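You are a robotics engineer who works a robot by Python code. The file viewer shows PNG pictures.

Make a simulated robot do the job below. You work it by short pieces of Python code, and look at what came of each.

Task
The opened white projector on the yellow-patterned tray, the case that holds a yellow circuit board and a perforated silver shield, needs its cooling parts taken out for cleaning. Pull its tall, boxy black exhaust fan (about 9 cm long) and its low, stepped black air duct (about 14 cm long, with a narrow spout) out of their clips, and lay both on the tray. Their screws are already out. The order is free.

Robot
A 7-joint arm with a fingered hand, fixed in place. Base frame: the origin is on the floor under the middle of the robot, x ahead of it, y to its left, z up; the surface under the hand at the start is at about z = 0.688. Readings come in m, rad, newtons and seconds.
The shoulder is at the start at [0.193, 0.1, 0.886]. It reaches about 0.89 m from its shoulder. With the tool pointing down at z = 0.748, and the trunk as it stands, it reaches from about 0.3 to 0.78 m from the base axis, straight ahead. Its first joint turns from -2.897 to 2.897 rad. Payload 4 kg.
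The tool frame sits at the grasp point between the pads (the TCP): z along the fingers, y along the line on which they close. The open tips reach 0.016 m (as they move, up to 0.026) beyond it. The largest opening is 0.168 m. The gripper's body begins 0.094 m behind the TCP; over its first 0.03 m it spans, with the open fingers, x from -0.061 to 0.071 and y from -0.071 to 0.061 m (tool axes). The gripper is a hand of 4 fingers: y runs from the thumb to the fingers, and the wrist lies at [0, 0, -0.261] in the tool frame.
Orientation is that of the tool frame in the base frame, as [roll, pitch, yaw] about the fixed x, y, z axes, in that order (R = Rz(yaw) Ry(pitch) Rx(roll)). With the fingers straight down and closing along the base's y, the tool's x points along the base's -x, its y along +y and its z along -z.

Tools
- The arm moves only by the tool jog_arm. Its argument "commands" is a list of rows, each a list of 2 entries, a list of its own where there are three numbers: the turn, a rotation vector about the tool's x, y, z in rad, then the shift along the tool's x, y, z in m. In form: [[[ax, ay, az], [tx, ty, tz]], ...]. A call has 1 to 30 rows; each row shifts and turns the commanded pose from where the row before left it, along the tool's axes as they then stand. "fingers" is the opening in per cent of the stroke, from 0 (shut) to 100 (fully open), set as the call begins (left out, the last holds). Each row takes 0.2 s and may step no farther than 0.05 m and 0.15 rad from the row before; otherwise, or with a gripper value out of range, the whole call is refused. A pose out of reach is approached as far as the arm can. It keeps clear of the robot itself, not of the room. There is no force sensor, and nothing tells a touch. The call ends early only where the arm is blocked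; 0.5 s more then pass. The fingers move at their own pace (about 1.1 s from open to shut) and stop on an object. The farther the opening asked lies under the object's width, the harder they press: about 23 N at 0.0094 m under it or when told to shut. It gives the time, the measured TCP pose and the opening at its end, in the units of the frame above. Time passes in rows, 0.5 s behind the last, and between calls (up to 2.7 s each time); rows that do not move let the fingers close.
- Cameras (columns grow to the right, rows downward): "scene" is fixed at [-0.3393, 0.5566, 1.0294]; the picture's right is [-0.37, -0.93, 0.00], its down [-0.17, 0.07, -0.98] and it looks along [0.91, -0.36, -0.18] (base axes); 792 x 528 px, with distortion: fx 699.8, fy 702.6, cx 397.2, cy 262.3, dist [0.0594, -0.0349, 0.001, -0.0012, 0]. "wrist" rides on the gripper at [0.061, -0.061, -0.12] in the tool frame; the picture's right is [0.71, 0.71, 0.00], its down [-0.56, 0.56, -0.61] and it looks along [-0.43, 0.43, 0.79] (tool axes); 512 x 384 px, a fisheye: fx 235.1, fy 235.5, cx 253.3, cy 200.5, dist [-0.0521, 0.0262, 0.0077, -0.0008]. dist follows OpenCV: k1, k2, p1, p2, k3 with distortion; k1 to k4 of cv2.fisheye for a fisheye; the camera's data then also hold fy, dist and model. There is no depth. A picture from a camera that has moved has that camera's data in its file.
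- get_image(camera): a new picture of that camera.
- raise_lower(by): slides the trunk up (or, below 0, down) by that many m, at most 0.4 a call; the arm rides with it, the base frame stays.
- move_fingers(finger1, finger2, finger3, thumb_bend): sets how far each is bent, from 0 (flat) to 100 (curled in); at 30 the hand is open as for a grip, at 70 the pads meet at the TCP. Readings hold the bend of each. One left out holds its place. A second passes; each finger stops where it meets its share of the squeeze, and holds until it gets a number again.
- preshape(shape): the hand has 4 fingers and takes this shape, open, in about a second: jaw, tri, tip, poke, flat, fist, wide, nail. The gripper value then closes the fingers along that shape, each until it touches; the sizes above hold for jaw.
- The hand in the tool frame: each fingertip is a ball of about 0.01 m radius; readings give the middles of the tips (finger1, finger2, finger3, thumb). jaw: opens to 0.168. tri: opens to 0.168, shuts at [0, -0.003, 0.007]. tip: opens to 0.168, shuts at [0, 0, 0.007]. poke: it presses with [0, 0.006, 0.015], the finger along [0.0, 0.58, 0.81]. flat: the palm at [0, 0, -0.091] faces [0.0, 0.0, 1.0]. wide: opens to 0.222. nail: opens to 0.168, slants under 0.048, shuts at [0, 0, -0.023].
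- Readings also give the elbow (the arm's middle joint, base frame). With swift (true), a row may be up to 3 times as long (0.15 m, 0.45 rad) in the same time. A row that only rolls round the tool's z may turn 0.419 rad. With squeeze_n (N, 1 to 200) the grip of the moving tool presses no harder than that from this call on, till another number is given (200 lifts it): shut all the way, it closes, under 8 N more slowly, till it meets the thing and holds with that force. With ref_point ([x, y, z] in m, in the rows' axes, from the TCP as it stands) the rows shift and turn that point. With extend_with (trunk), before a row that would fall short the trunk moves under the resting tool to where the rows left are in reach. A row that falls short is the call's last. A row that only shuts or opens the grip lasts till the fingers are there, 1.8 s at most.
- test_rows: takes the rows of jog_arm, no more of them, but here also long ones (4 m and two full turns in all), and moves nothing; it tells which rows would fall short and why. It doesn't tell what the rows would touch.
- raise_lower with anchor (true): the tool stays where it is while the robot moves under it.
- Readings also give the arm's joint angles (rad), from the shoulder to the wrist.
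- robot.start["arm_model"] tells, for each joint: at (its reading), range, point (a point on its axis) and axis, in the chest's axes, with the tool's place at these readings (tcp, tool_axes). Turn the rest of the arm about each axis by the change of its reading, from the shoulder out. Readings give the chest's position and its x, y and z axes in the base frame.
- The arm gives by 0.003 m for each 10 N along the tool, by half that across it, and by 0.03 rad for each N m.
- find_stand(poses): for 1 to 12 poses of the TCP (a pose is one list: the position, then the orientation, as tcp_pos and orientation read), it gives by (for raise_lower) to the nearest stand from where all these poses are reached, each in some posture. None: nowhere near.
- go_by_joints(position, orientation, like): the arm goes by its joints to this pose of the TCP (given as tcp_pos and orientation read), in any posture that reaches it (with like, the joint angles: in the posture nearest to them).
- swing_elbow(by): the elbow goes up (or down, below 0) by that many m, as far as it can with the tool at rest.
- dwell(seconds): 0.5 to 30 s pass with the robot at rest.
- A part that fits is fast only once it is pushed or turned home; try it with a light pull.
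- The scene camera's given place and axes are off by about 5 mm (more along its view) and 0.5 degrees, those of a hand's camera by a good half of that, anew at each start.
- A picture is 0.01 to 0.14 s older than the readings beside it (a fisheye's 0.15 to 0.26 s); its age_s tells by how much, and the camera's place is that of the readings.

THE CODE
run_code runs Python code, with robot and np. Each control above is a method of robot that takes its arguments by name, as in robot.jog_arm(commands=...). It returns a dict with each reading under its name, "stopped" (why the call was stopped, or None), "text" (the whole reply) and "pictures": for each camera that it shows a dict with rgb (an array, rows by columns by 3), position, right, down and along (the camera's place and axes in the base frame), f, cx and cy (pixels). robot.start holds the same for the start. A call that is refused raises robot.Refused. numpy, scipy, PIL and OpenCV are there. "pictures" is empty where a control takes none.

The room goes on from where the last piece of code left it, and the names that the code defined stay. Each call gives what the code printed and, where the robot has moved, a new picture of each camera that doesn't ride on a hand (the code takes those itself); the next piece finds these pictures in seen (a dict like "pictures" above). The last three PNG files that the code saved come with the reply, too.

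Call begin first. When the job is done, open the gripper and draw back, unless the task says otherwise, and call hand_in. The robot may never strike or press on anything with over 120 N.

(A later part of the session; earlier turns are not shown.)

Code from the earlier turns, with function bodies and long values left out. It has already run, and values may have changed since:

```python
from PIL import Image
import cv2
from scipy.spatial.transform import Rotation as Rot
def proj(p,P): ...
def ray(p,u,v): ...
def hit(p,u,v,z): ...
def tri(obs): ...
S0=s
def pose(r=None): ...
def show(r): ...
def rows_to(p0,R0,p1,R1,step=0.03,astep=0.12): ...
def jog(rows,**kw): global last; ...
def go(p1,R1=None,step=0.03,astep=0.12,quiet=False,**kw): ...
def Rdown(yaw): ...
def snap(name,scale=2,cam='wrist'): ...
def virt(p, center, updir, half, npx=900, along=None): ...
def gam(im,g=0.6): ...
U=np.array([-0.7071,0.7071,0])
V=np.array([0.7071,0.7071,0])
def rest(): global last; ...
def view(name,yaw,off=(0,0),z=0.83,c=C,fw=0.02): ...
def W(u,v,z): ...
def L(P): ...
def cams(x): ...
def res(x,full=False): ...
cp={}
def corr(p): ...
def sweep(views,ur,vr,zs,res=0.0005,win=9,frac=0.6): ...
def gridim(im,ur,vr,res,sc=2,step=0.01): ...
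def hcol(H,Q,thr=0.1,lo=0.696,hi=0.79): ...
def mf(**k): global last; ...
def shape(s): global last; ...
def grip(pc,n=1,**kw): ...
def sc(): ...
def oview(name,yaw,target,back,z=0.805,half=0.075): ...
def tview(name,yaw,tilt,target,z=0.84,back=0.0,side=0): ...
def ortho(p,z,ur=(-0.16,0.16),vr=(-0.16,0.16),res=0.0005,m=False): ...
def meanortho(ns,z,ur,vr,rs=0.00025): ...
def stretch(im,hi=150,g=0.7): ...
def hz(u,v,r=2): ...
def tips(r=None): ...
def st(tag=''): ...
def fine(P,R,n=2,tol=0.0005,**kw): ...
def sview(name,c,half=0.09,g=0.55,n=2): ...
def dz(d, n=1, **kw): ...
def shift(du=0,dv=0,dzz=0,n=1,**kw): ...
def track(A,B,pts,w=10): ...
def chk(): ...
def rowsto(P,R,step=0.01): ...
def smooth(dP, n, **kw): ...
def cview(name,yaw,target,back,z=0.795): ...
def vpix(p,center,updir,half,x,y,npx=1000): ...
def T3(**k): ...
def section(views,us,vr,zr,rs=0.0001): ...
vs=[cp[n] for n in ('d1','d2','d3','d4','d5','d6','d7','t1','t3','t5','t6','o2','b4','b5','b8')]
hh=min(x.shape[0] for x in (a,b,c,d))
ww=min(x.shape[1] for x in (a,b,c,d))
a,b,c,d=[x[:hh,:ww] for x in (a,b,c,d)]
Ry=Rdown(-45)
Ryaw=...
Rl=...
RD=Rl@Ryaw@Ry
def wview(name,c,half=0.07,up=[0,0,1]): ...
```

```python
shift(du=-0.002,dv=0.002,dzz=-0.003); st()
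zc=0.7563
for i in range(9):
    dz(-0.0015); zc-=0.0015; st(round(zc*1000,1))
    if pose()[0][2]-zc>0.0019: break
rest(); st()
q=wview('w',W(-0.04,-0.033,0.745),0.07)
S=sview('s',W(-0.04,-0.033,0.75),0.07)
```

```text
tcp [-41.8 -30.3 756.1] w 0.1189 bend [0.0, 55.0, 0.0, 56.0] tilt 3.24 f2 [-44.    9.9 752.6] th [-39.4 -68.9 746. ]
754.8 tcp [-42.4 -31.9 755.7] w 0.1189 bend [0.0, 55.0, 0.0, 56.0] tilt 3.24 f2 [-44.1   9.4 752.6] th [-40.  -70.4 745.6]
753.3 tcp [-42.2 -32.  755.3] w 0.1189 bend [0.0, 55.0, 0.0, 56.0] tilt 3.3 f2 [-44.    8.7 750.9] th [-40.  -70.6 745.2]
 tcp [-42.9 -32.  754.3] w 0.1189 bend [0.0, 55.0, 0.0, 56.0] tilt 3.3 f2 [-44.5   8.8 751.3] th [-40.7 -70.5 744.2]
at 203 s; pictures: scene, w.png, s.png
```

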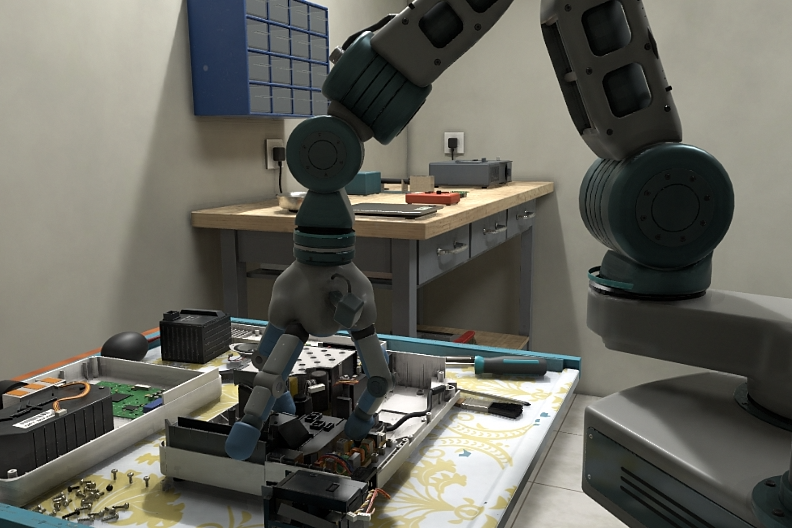

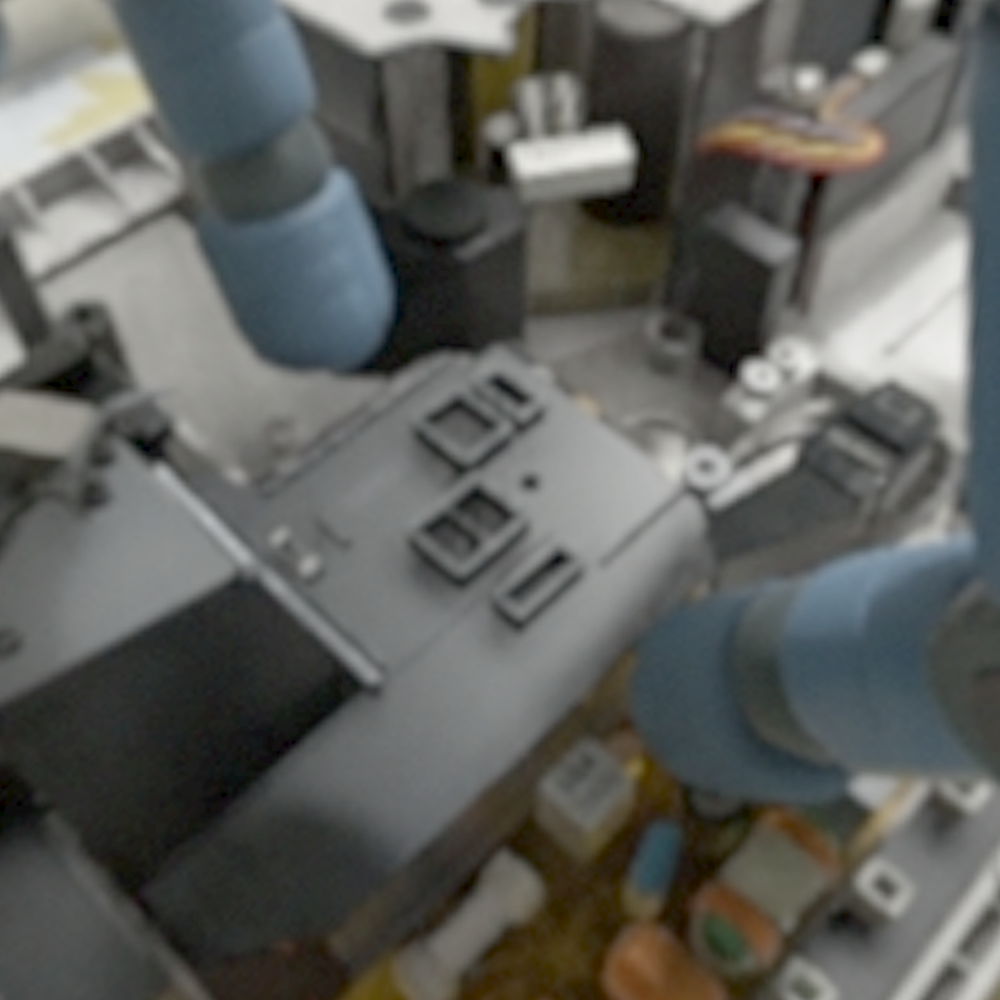

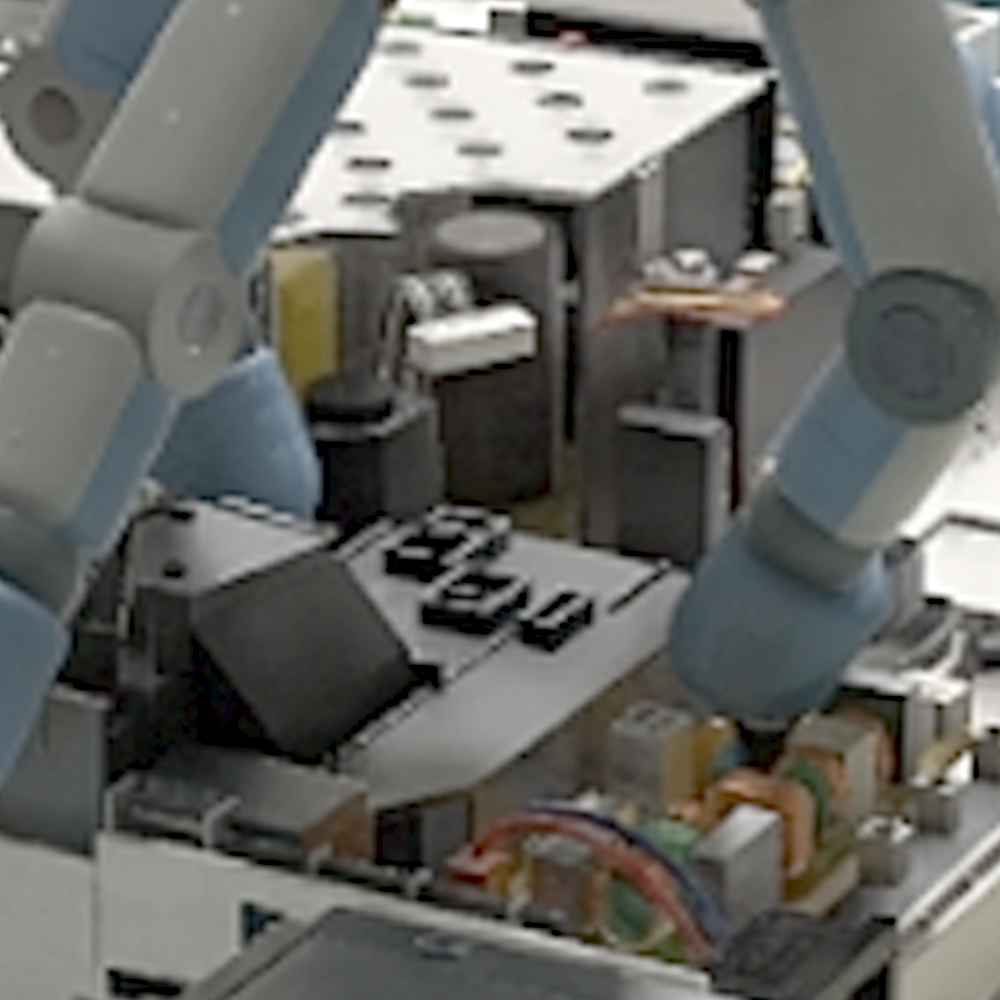

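```python
def Rduct(yaw,leanU,leanV,base=-45):
    Ryaw=Rot.from_euler('z',1,degrees=True).as_matrix(); sy=1 if (Ryaw@-U)@V<0 else -1
    su=1 if (Rot.from_rotvec(U*0.01).apply(V))[2]>0 else -1
    sv=1 if (Rot.from_rotvec(V*0.01).apply(-U))[2]>0 else -1
    return (Rot.from_rotvec(V*sv*np.radians(leanV))*Rot.from_rotvec(U*su*np.radians(leanU))*Rot.from_euler('z',sy*yaw,degrees=True)).as_matrix()@Rdown(base)
dz(0.008,2)
RD=Rduct(-2.3,0.5,5)
fine(W(-0.0383,-0.0335,0.762),RD,3)
mf(finger2=56.3,thumb_bend=56.6); rest(); print((tips()*1000).round(1))
fine(W(-0.0383,-0.0335,0.758),RD,3); print((tips()*1000).round(1))
zc=pose()[0][2]
for i in range(10):
    dz(-0.0015); zc-=0.0015; st(round(zc*1000,1))
    if pose()[0][2]-zc>0.0019: break
rest(); st(); print((tips()*1000).round(1))
q=wview('w',W(-0.04,-0.033,0.745),0.07)
S=sview('s',W(-0.04,-0.033,0.75),0.07)
```

```text
fine tcp [-39.  -35.4 763.4] w 0.1189 bend [0.0, 55.0, 0.0, 56.0] tilt 5.17 f2 [-38.3   4.7 757.1] th [-40.6 -74.4 755.2]
[0.0, 56.0, 0.0, 56.0] [[0.1262, -0.0003, -0.0156], [0.0, 0.0383, 0.0066], [-0.1259, -0.0006, -0.0149], [0.0005, -0.0391, 0.0079]] 0.1189 None
[[  87.9  -40.1  767.2]
 [ -38.4    3.1  757. ]
 [-163.   -31.7  789.7]
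 [ -40.7  -74.3  755.1]]
fine tcp [-38.5 -33.2 758.1] w 0.1189 bend [0.0, 56.0, 0.0, 56.0] tilt 4.7 f2 [-37.3   5.1 751.6] th [-40.4 -72.3 750.1]
[[  88.4  -39.2  763.3]
 [ -37.3    5.1  751.6]
 [-162.6  -28.3  783.3]
 [ -40.4  -72.3  750.1]]
756.6 tcp [-39.  -33.4 756.4] w 0.1189 bend [0.0, 56.0, 0.0, 56.0] tilt 4.7 f2 [-37.9   4.9 749.9] th [-40.9 -72.4 748.4]
755.1 tcp [-40.8 -34.2 755.7] w 0.1189 bend [0.0, 56.0, 0.0, 56.0] tilt 4.7 f2 [-39.6   4.1 749.2] th [-42.7 -73.2 747.7]
753.6 tcp [-39.9 -32.7 753.3] w 0.1189 bend [0.0, 56.0, 0.0, 56.0] tilt 4.7 f2 [-38.7   5.6 746.8] th [-41.8 -71.7 745.3]
752.1 tcp [-38.8 -33.3 752.8] w 0.1189 bend [0.0, 56.0, 0.0, 56.0] tilt 4.7 f2 [-37.6   5.  746.3] th [-40.7 -72.3 744.8]
750.6 tcp [-39.8 -32.7 750.2] w 0.1188 bend [0.0, 56.0, 0.0, 56.0] tilt 4.7 f2 [-38.6   5.6 743.7] th [-42.1 -71.1 743.5]
749.1 tcp [-40.1 -33.3 749.1] w 0.1188 bend [0.0, 56.0, 0.0, 56.0] tilt 4.7 f2 [-38.9   5.  742.5] th [-43.  -72.6 743.2]
747.6 tcp [-40.2 -33.  748.7] w 0.119 bend [0.0, 56.0, 0.0, 56.0] tilt 4.7 f2 [-39.    5.3 742. ] th [-42.3 -72.4 742.2]
746.1 tcp [-39.7 -32.1 748.9] w 0.1189 bend [0.0, 56.0, 0.0, 57.0] tilt 4.74 f2 [-38.7   6.6 741.3] th [-41.6 -71.1 740.4]
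 tcp [-39.3 -33.4 747.1] w 0.1183 bend [0.0, 56.0, 0.0, 55.0] tilt 4.74 f2 [-37.4   5.5 742.9] th [-40.5 -71.2 741.5]
[[  87.6  -39.   752.3]
 [ -37.4    5.5  742.9]
 [-163.5  -29.1  772.3]
 [ -40.5  -71.2  741.5]]
at 214 s; pictures: scene, w.png, s.png
```

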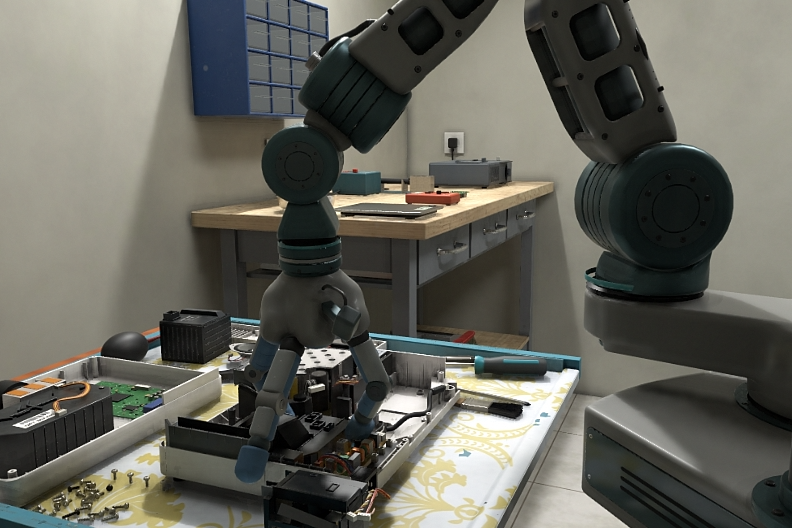

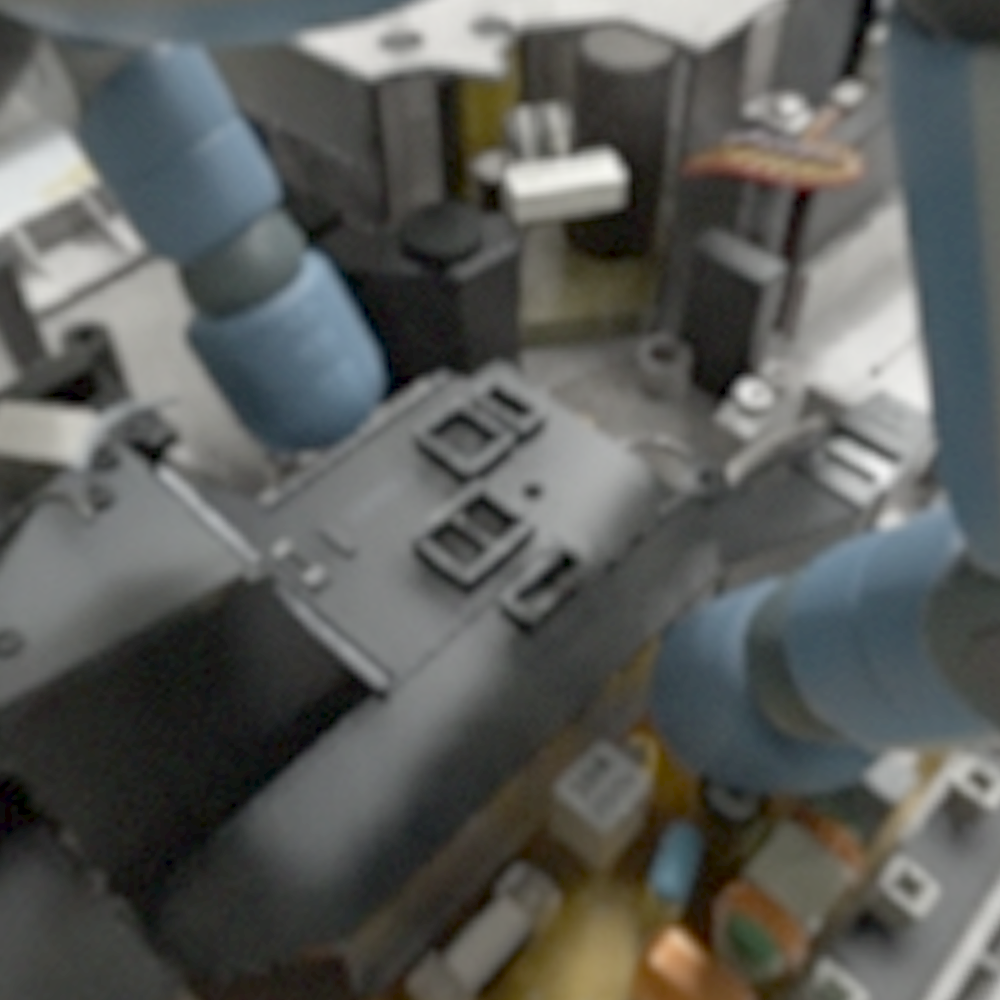

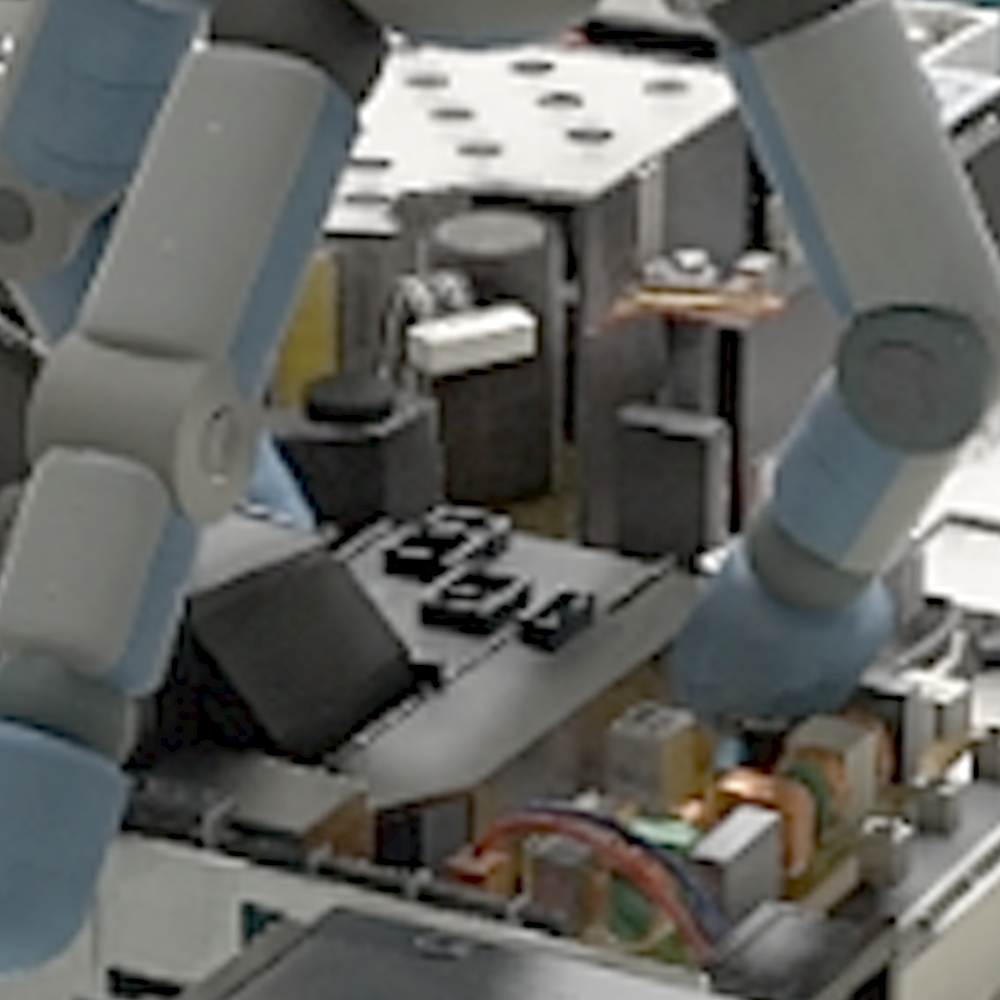

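```python
mf(finger2=70,thumb_bend=70); rest(); st(); print((tips()*1000).round(1))
PT=dict(cornerFar=(165,470),rear=(440,378),shield=(330,358),duct=(320,424),wedge=(283,421),wall=(200,440),ref=(480,365))
chk()
q=wview('w',W(-0.04,-0.033,0.745),0.07)
S=sview('s',W(-0.04,-0.033,0.75),0.07)
```

```text
[0.0, 56.0, 0.0, 61.0] [[0.1262, -0.0003, -0.0156], [0.0, 0.0382, 0.0086], [-0.1259, -0.0006, -0.0149], [0.0003, -0.0324, 0.0091]] 0.1176 None
 tcp [-39.7 -34.6 747.6] w 0.1176 bend [0.0, 56.0, 0.0, 61.0] tilt 4.7 f2 [-38.7   3.6 739.1] th [-41.5 -66.9 738.5]
[[  87.2  -40.5  752.8]
 [ -38.7    3.6  739.1]
 [-163.8  -29.8  772.8]
 [ -41.5  -66.9  738.5]]
{'cornerFar': [-0.3, 0.3], 'rear': [-0.4, 0.1], 'shield': [-0.2, 0.1], 'duct': [-0.2, 0.2], 'wedge': [2.2, -1.0], 'wall': [-0.6, -0.1], 'ref': [-0.0, -0.0]}
at 216 s; pictures: scene, w.png, s.png
```

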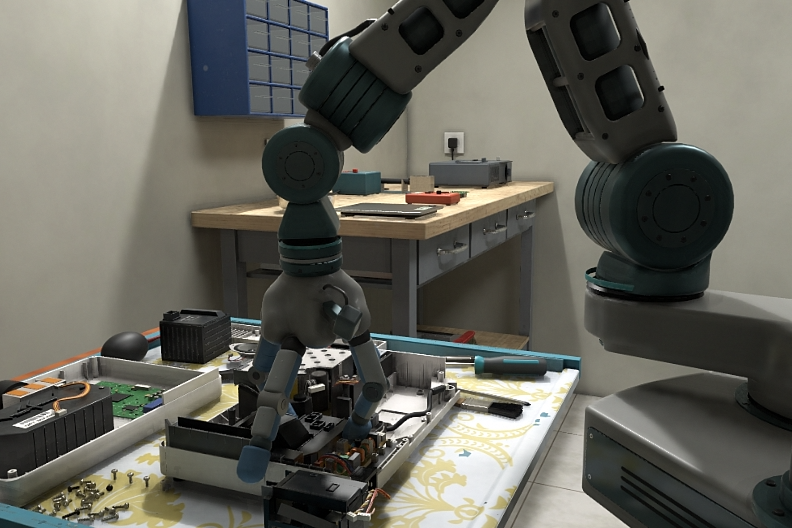

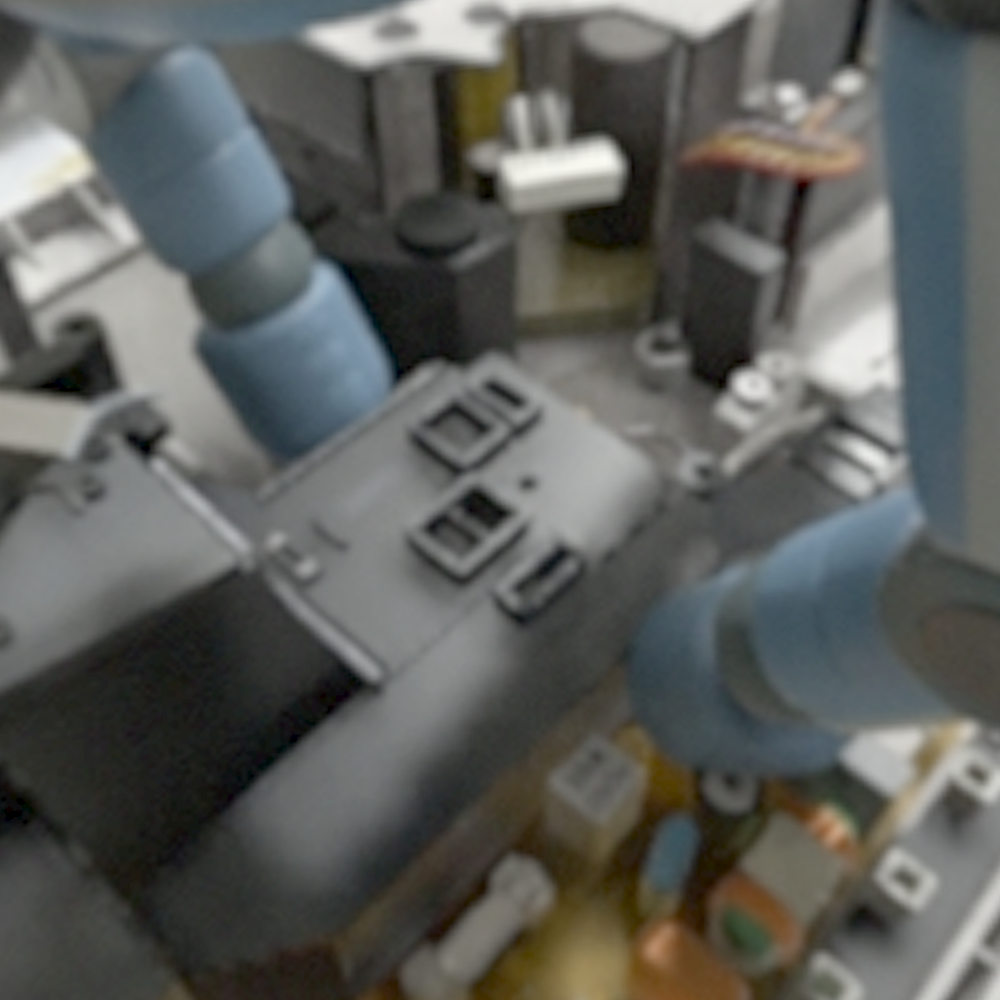

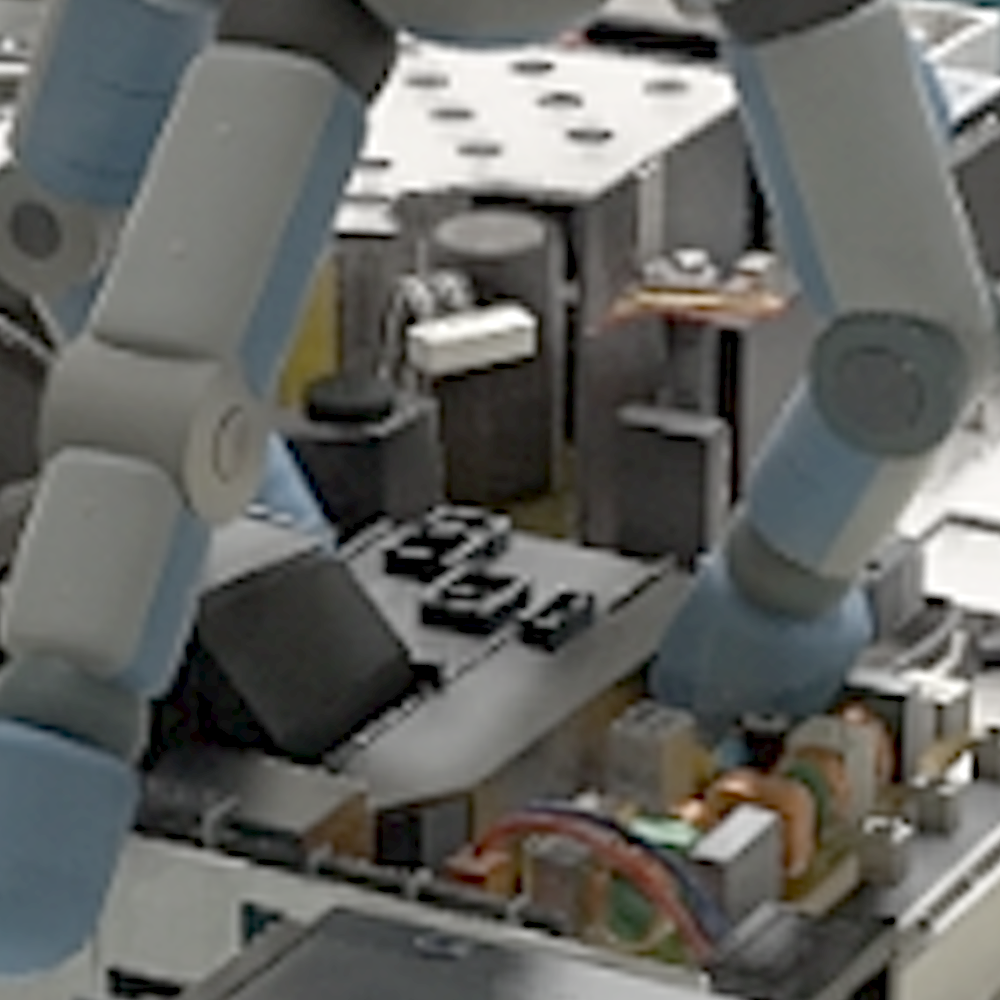

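```python
dz(0.007,3); st(); chk()
rest(); st(); chk()
q=wview('w',W(-0.04,-0.033,0.745),0.07)
S=sview('s',W(-0.04,-0.033,0.75),0.07)
```

```text
tcp [-39.5 -33.6 752.2] w 0.1171 bend [0.0, 56.0, 0.0, 61.0] tilt 4.82 f2 [-38.3   5.3 744.2] th [-42.3 -65.6 742.8]
{'cornerFar': [-0.4, 0.3], 'rear': [-0.4, 0.1], 'shield': [-0.3, 0.1], 'duct': [-2.4, -2.3], 'wedge': [-0.0, 0.0], 'wall': [-0.5, -0.1], 'ref': [-0.0, 0.0]}
 tcp [-39.5 -33.6 752.1] w 0.1171 bend [0.0, 56.0, 0.0, 61.0] tilt 4.82 f2 [-38.3   5.3 744.1] th [-42.3 -65.6 742.7]
{'cornerFar': [-0.4, 0.3], 'rear': [-0.4, 0.1], 'shield': [-0.2, 0.1], 'duct': [-2.5, -2.3], 'wedge': [0.0, 0.0], 'wall': [-0.4, -0.1], 'ref': [0.0, -0.0]}
at 218 s; pictures: scene, w.png, s.png
```

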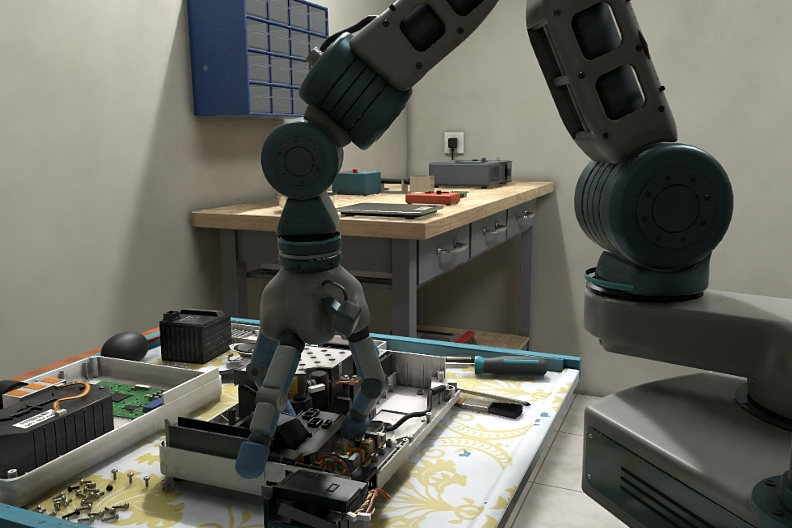

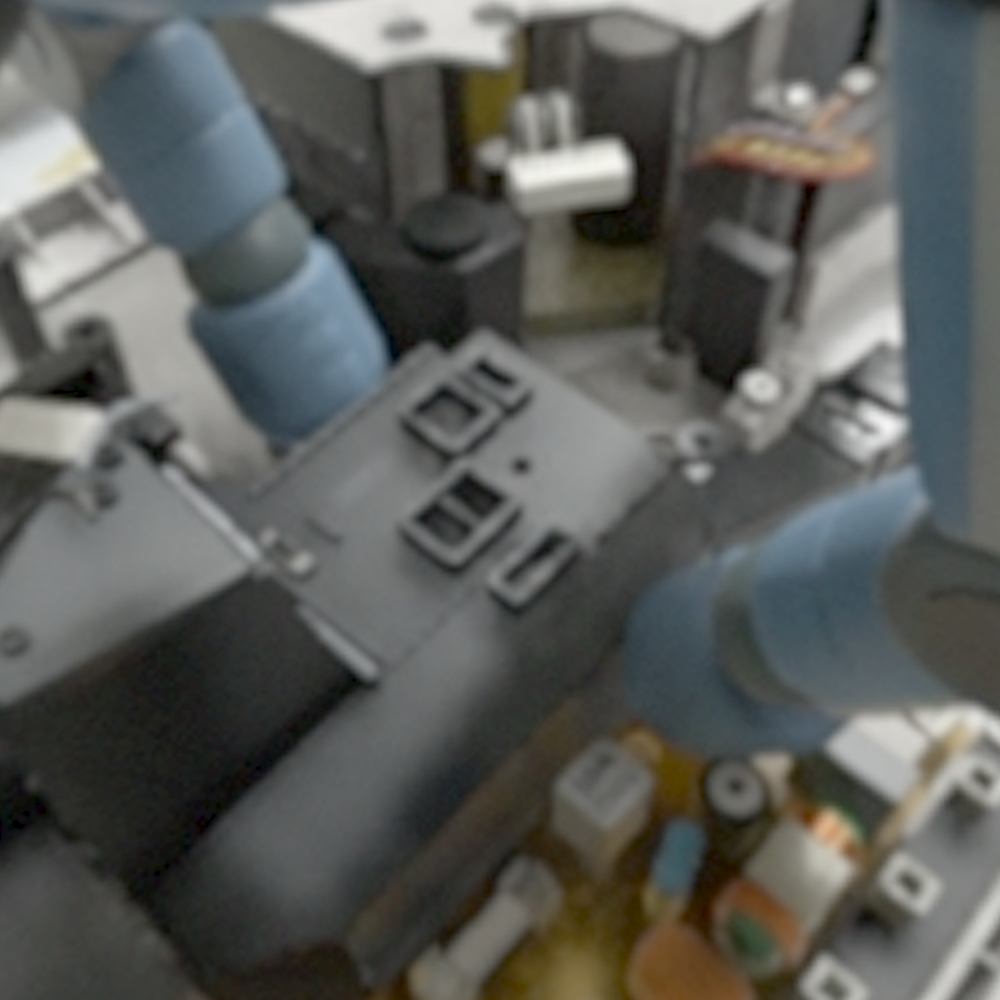

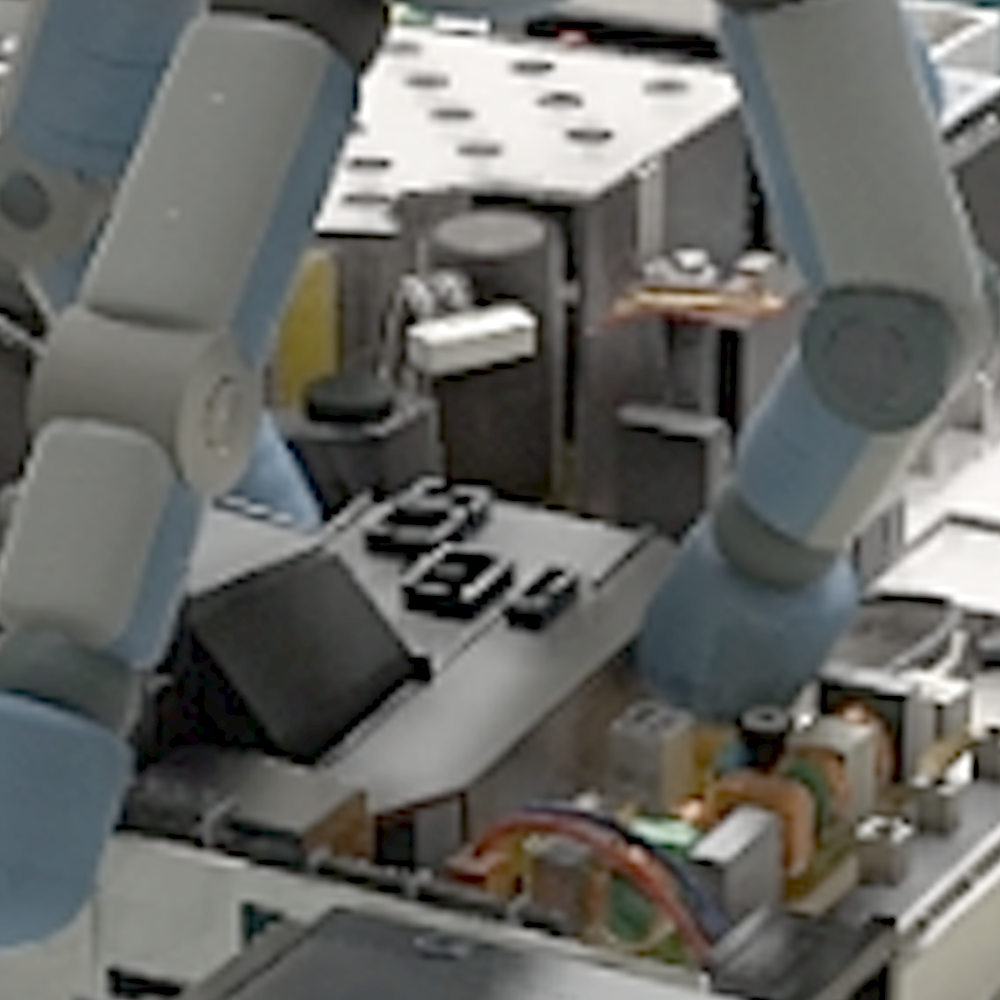

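```python
Sn=S
ur=(-0.07,0.05);vr=(-0.08,0.01)
a=gridim(stretch(ortho(q,0.745,ur,vr,0.00025),200),ur,vr,0.00025,sc=2)
Image.fromarray(a).save('duct.png')
a=S0['rgb'][395:475,255:375];b=Sn['rgb'][395:475,255:375]
Image.fromarray(gam(np.vstack([a,b]),0.5)).resize((1080,1440),Image.BICUBIC).save('cmp.png')
Image.fromarray(gam(virt(cp['d3'],W(0.01,-0.04,0.745),[0,0,1],0.04,900),0.45)).save('v0.png')
```

```text
at 218 s; pictures: duct.png, cmp.png, v0.png
```

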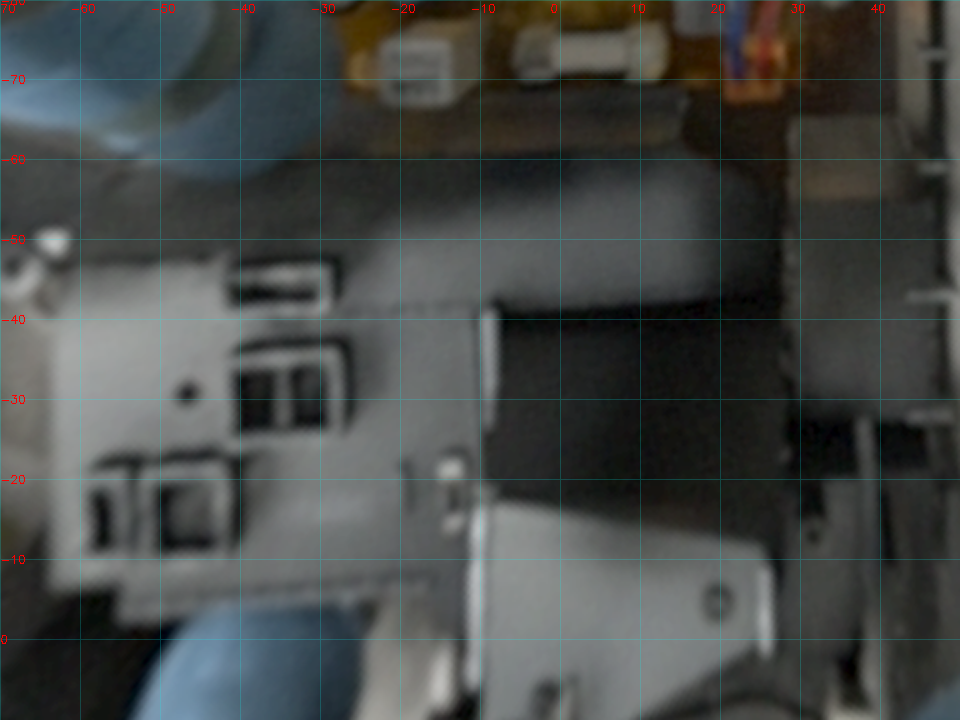

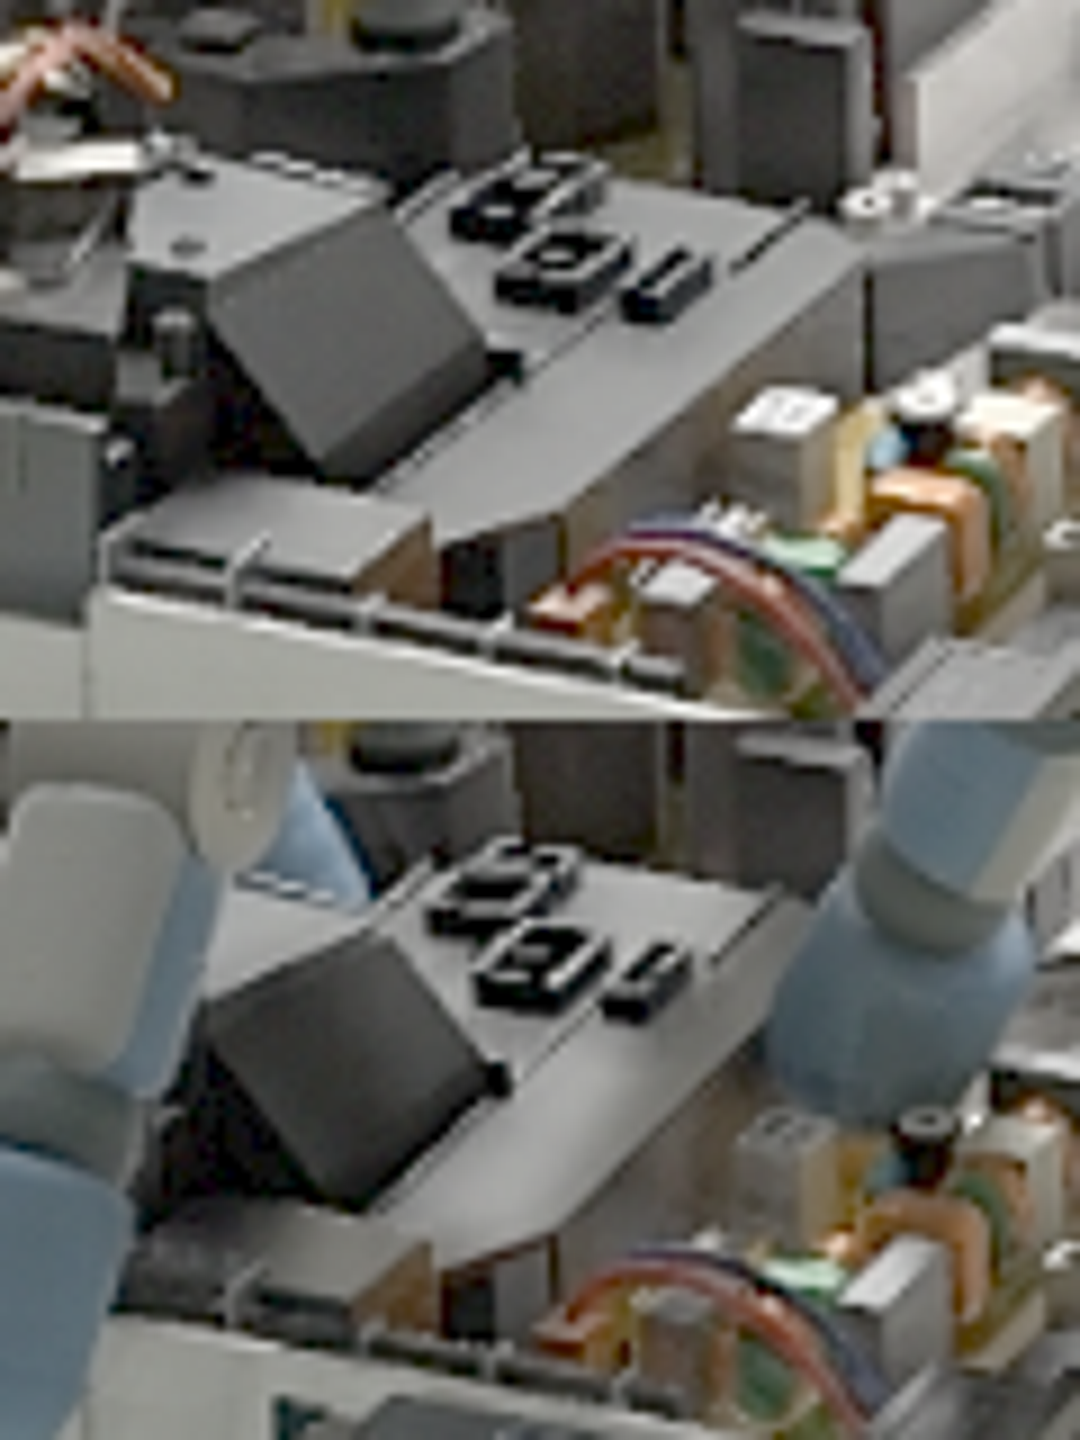

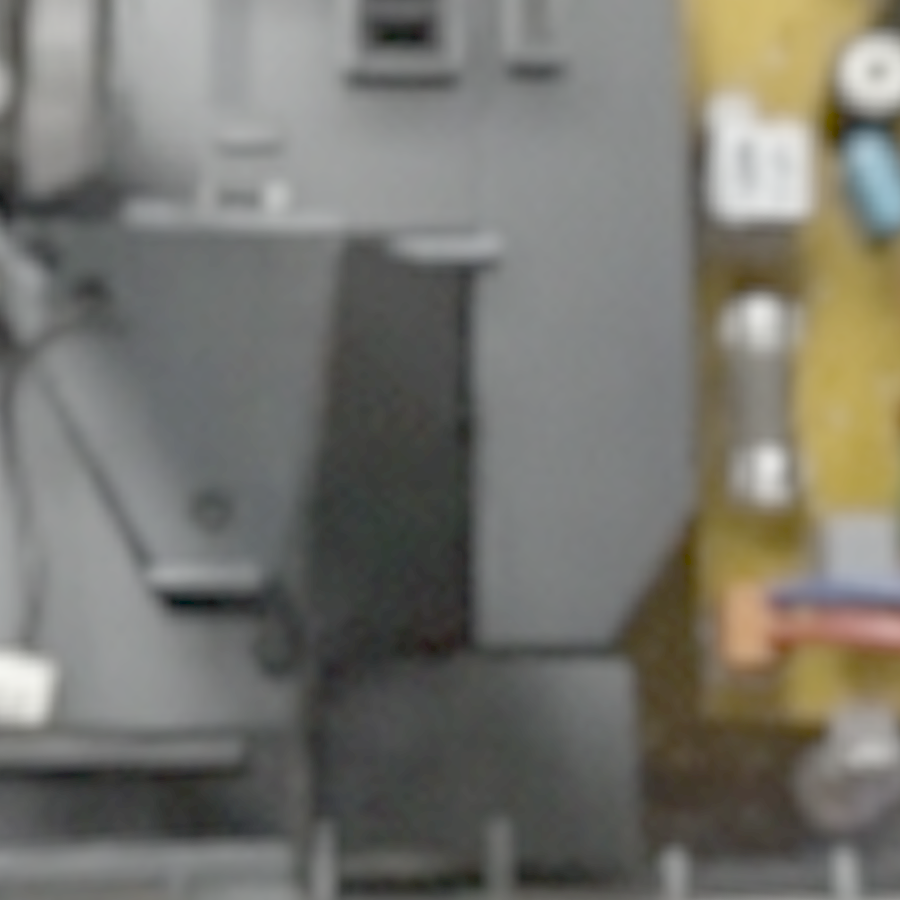

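```python
shift(dv=-0.002,dzz=0.001,n=2); st(); chk()
dz(0.005,3); rest(); st(); chk()
q=wview('w',W(-0.04,-0.033,0.75),0.07)
S=sview('s',W(-0.03,-0.033,0.75),0.07)
```

```text
tcp [-40.1 -35.6 751.8] w 0.1171 bend [0.0, 56.0, 0.0, 61.0] tilt 4.84 f2 [-38.9   3.4 744. ] th [-42.4 -66.3 742.2]
{'cornerFar': [-0.4, 0.3], 'rear': [-0.4, 0.1], 'shield': [-0.3, 0.1], 'duct': [-1.7, -3.6], 'wedge': [0.6, 0.0], 'wall': [-0.6, -0.1], 'ref': [-0.0, -0.0]}
 tcp [-38.7 -35.8 756.9] w 0.1171 bend [0.0, 56.0, 0.0, 61.0] tilt 4.84 f2 [-37.5   3.2 749.1] th [-41.1 -66.5 747.3]
{'cornerFar': [-0.4, 0.3], 'rear': [-0.4, 0.1], 'shield': [-0.3, 0.1], 'duct': [-1.9, -7.8], 'wedge': [-0.3, 0.3], 'wall': [-0.5, -0.1], 'ref': [-0.0, -0.0]}
at 220 s; pictures: scene, w.png, s.png
```

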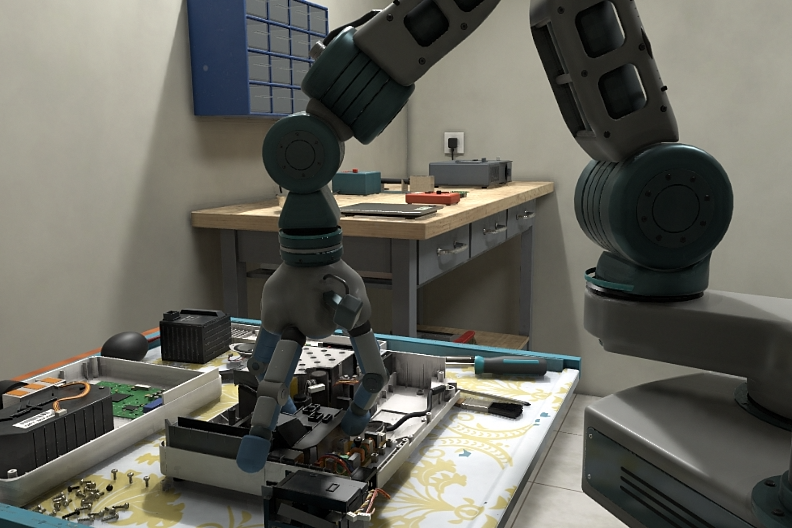

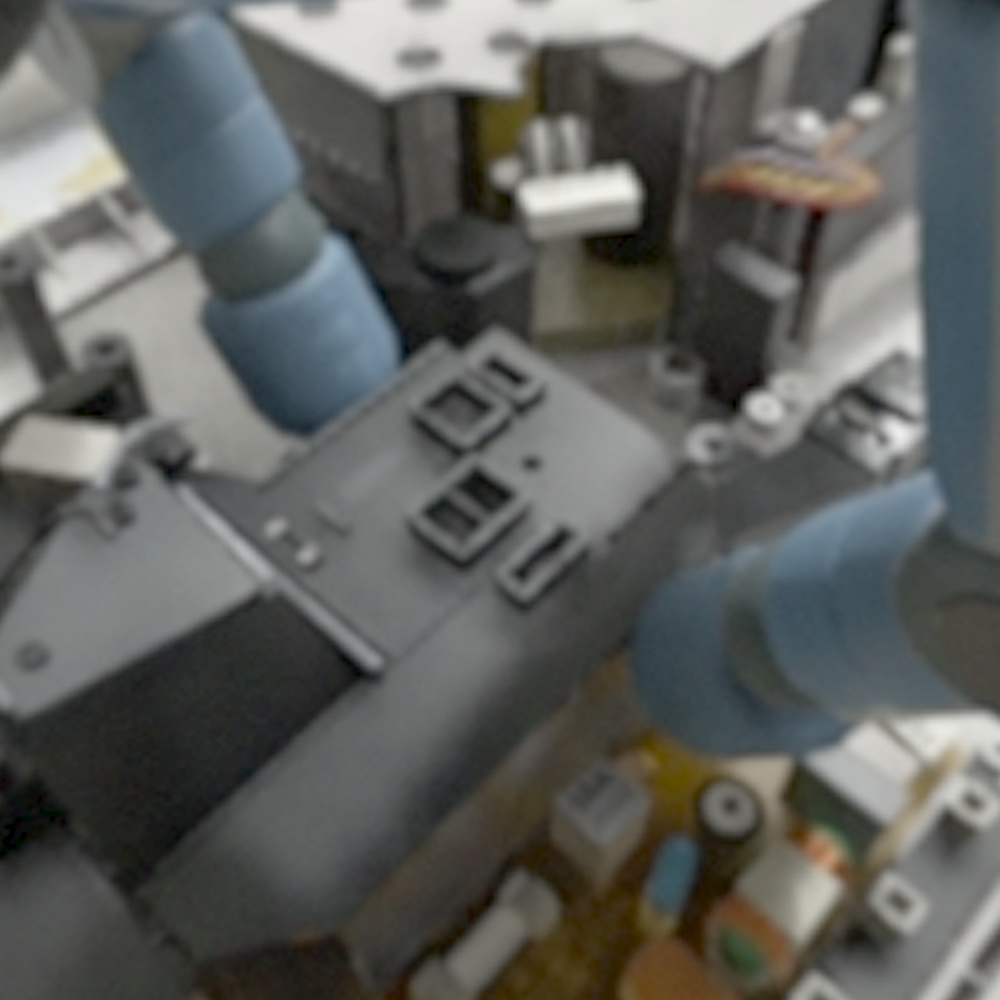

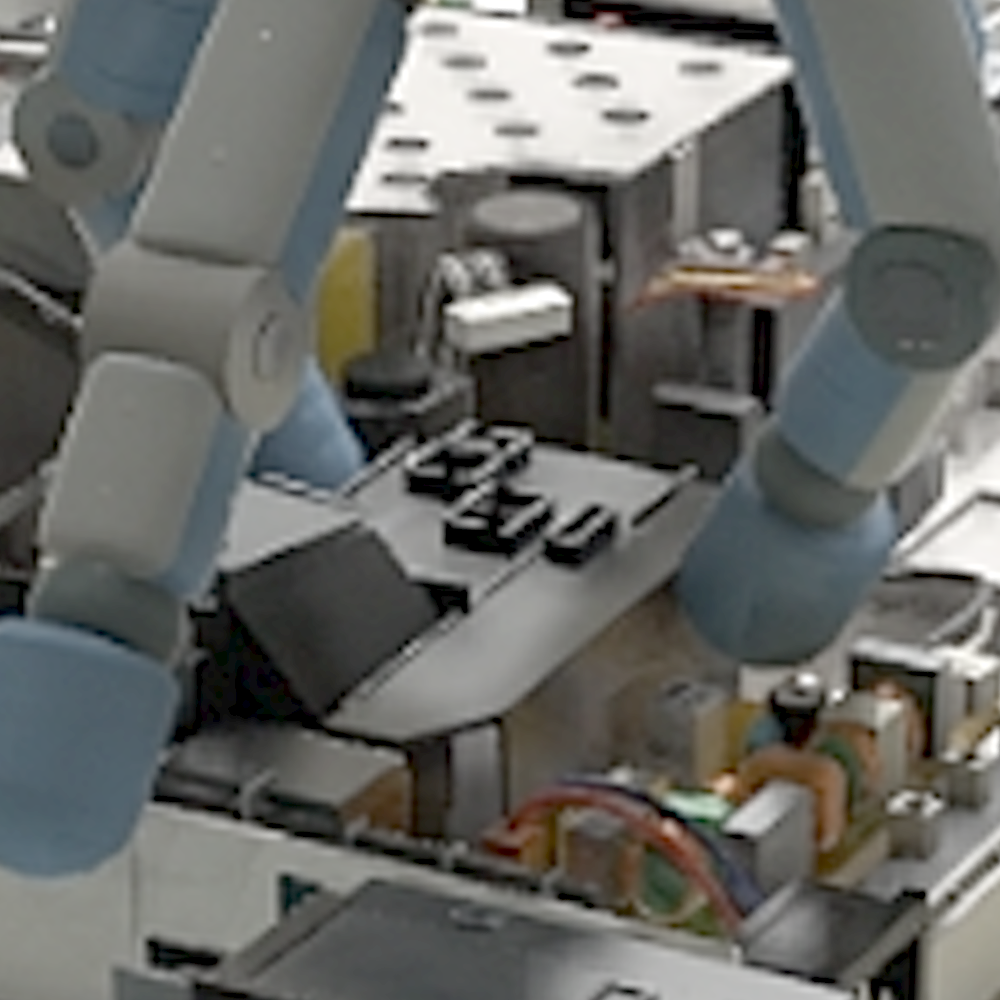

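```python
for du,dv,d in ((-0.001,-0.0005,0.006),(0,-0.0005,0.007),(0,-0.001,0.008)):
    shift(du,dv,d,n=4); st(); chk()
rest()
q=wview('w',pose()[0]-[0,0,0.007],0.08)
S=sview('s',W(-0.03,-0.033,0.76),0.08)
```

```text
tcp [-40.  -34.2 764.2] w 0.1171 bend [0.0, 56.0, 0.0, 61.0] tilt 4.78 f2 [-38.9   4.7 756.3] th [-42.2 -65.  754.6]
{'cornerFar': [-0.4, 0.3], 'rear': [-0.4, 0.1], 'shield': [-0.3, 0.1], 'duct': [26.2, 0.4], 'wedge': [-0.2, 0.3], 'wall': [-0.4, -0.1], 'ref': [0.0, 0.0]}
 tcp [-41.4 -35.2 771.8] w 0.1171 bend [0.0, 56.0, 0.0, 61.0] tilt 4.88 f2 [-40.3   3.7 763.8] th [-43.7 -66.  762.3]
{'cornerFar': [-0.4, 0.3], 'rear': [-0.4, 0.1], 'shield': [-0.3, 0.1], 'duct': [22.9, 1.6], 'wedge': [-0.2, 0.3], 'wall': [-0.5, -0.1], 'ref': [-0.0, -0.0]}
 tcp [-39.9 -36.5 779.1] w 0.1171 bend [0.0, 56.0, 0.0, 61.0] tilt 4.82 f2 [-38.7   2.4 771.1] th [-42.1 -67.3 769.6]
{'cornerFar': [-0.4, 0.3], 'rear': [-0.4, 0.1], 'shield': [-0.3, 0.1], 'duct': [18.8, -1.2], 'wedge': [-0.5, 0.5], 'wall': [-0.5, -0.1], 'ref': [-0.0, -0.0]}
at 224 s; pictures: scene, w.png, s.png
```

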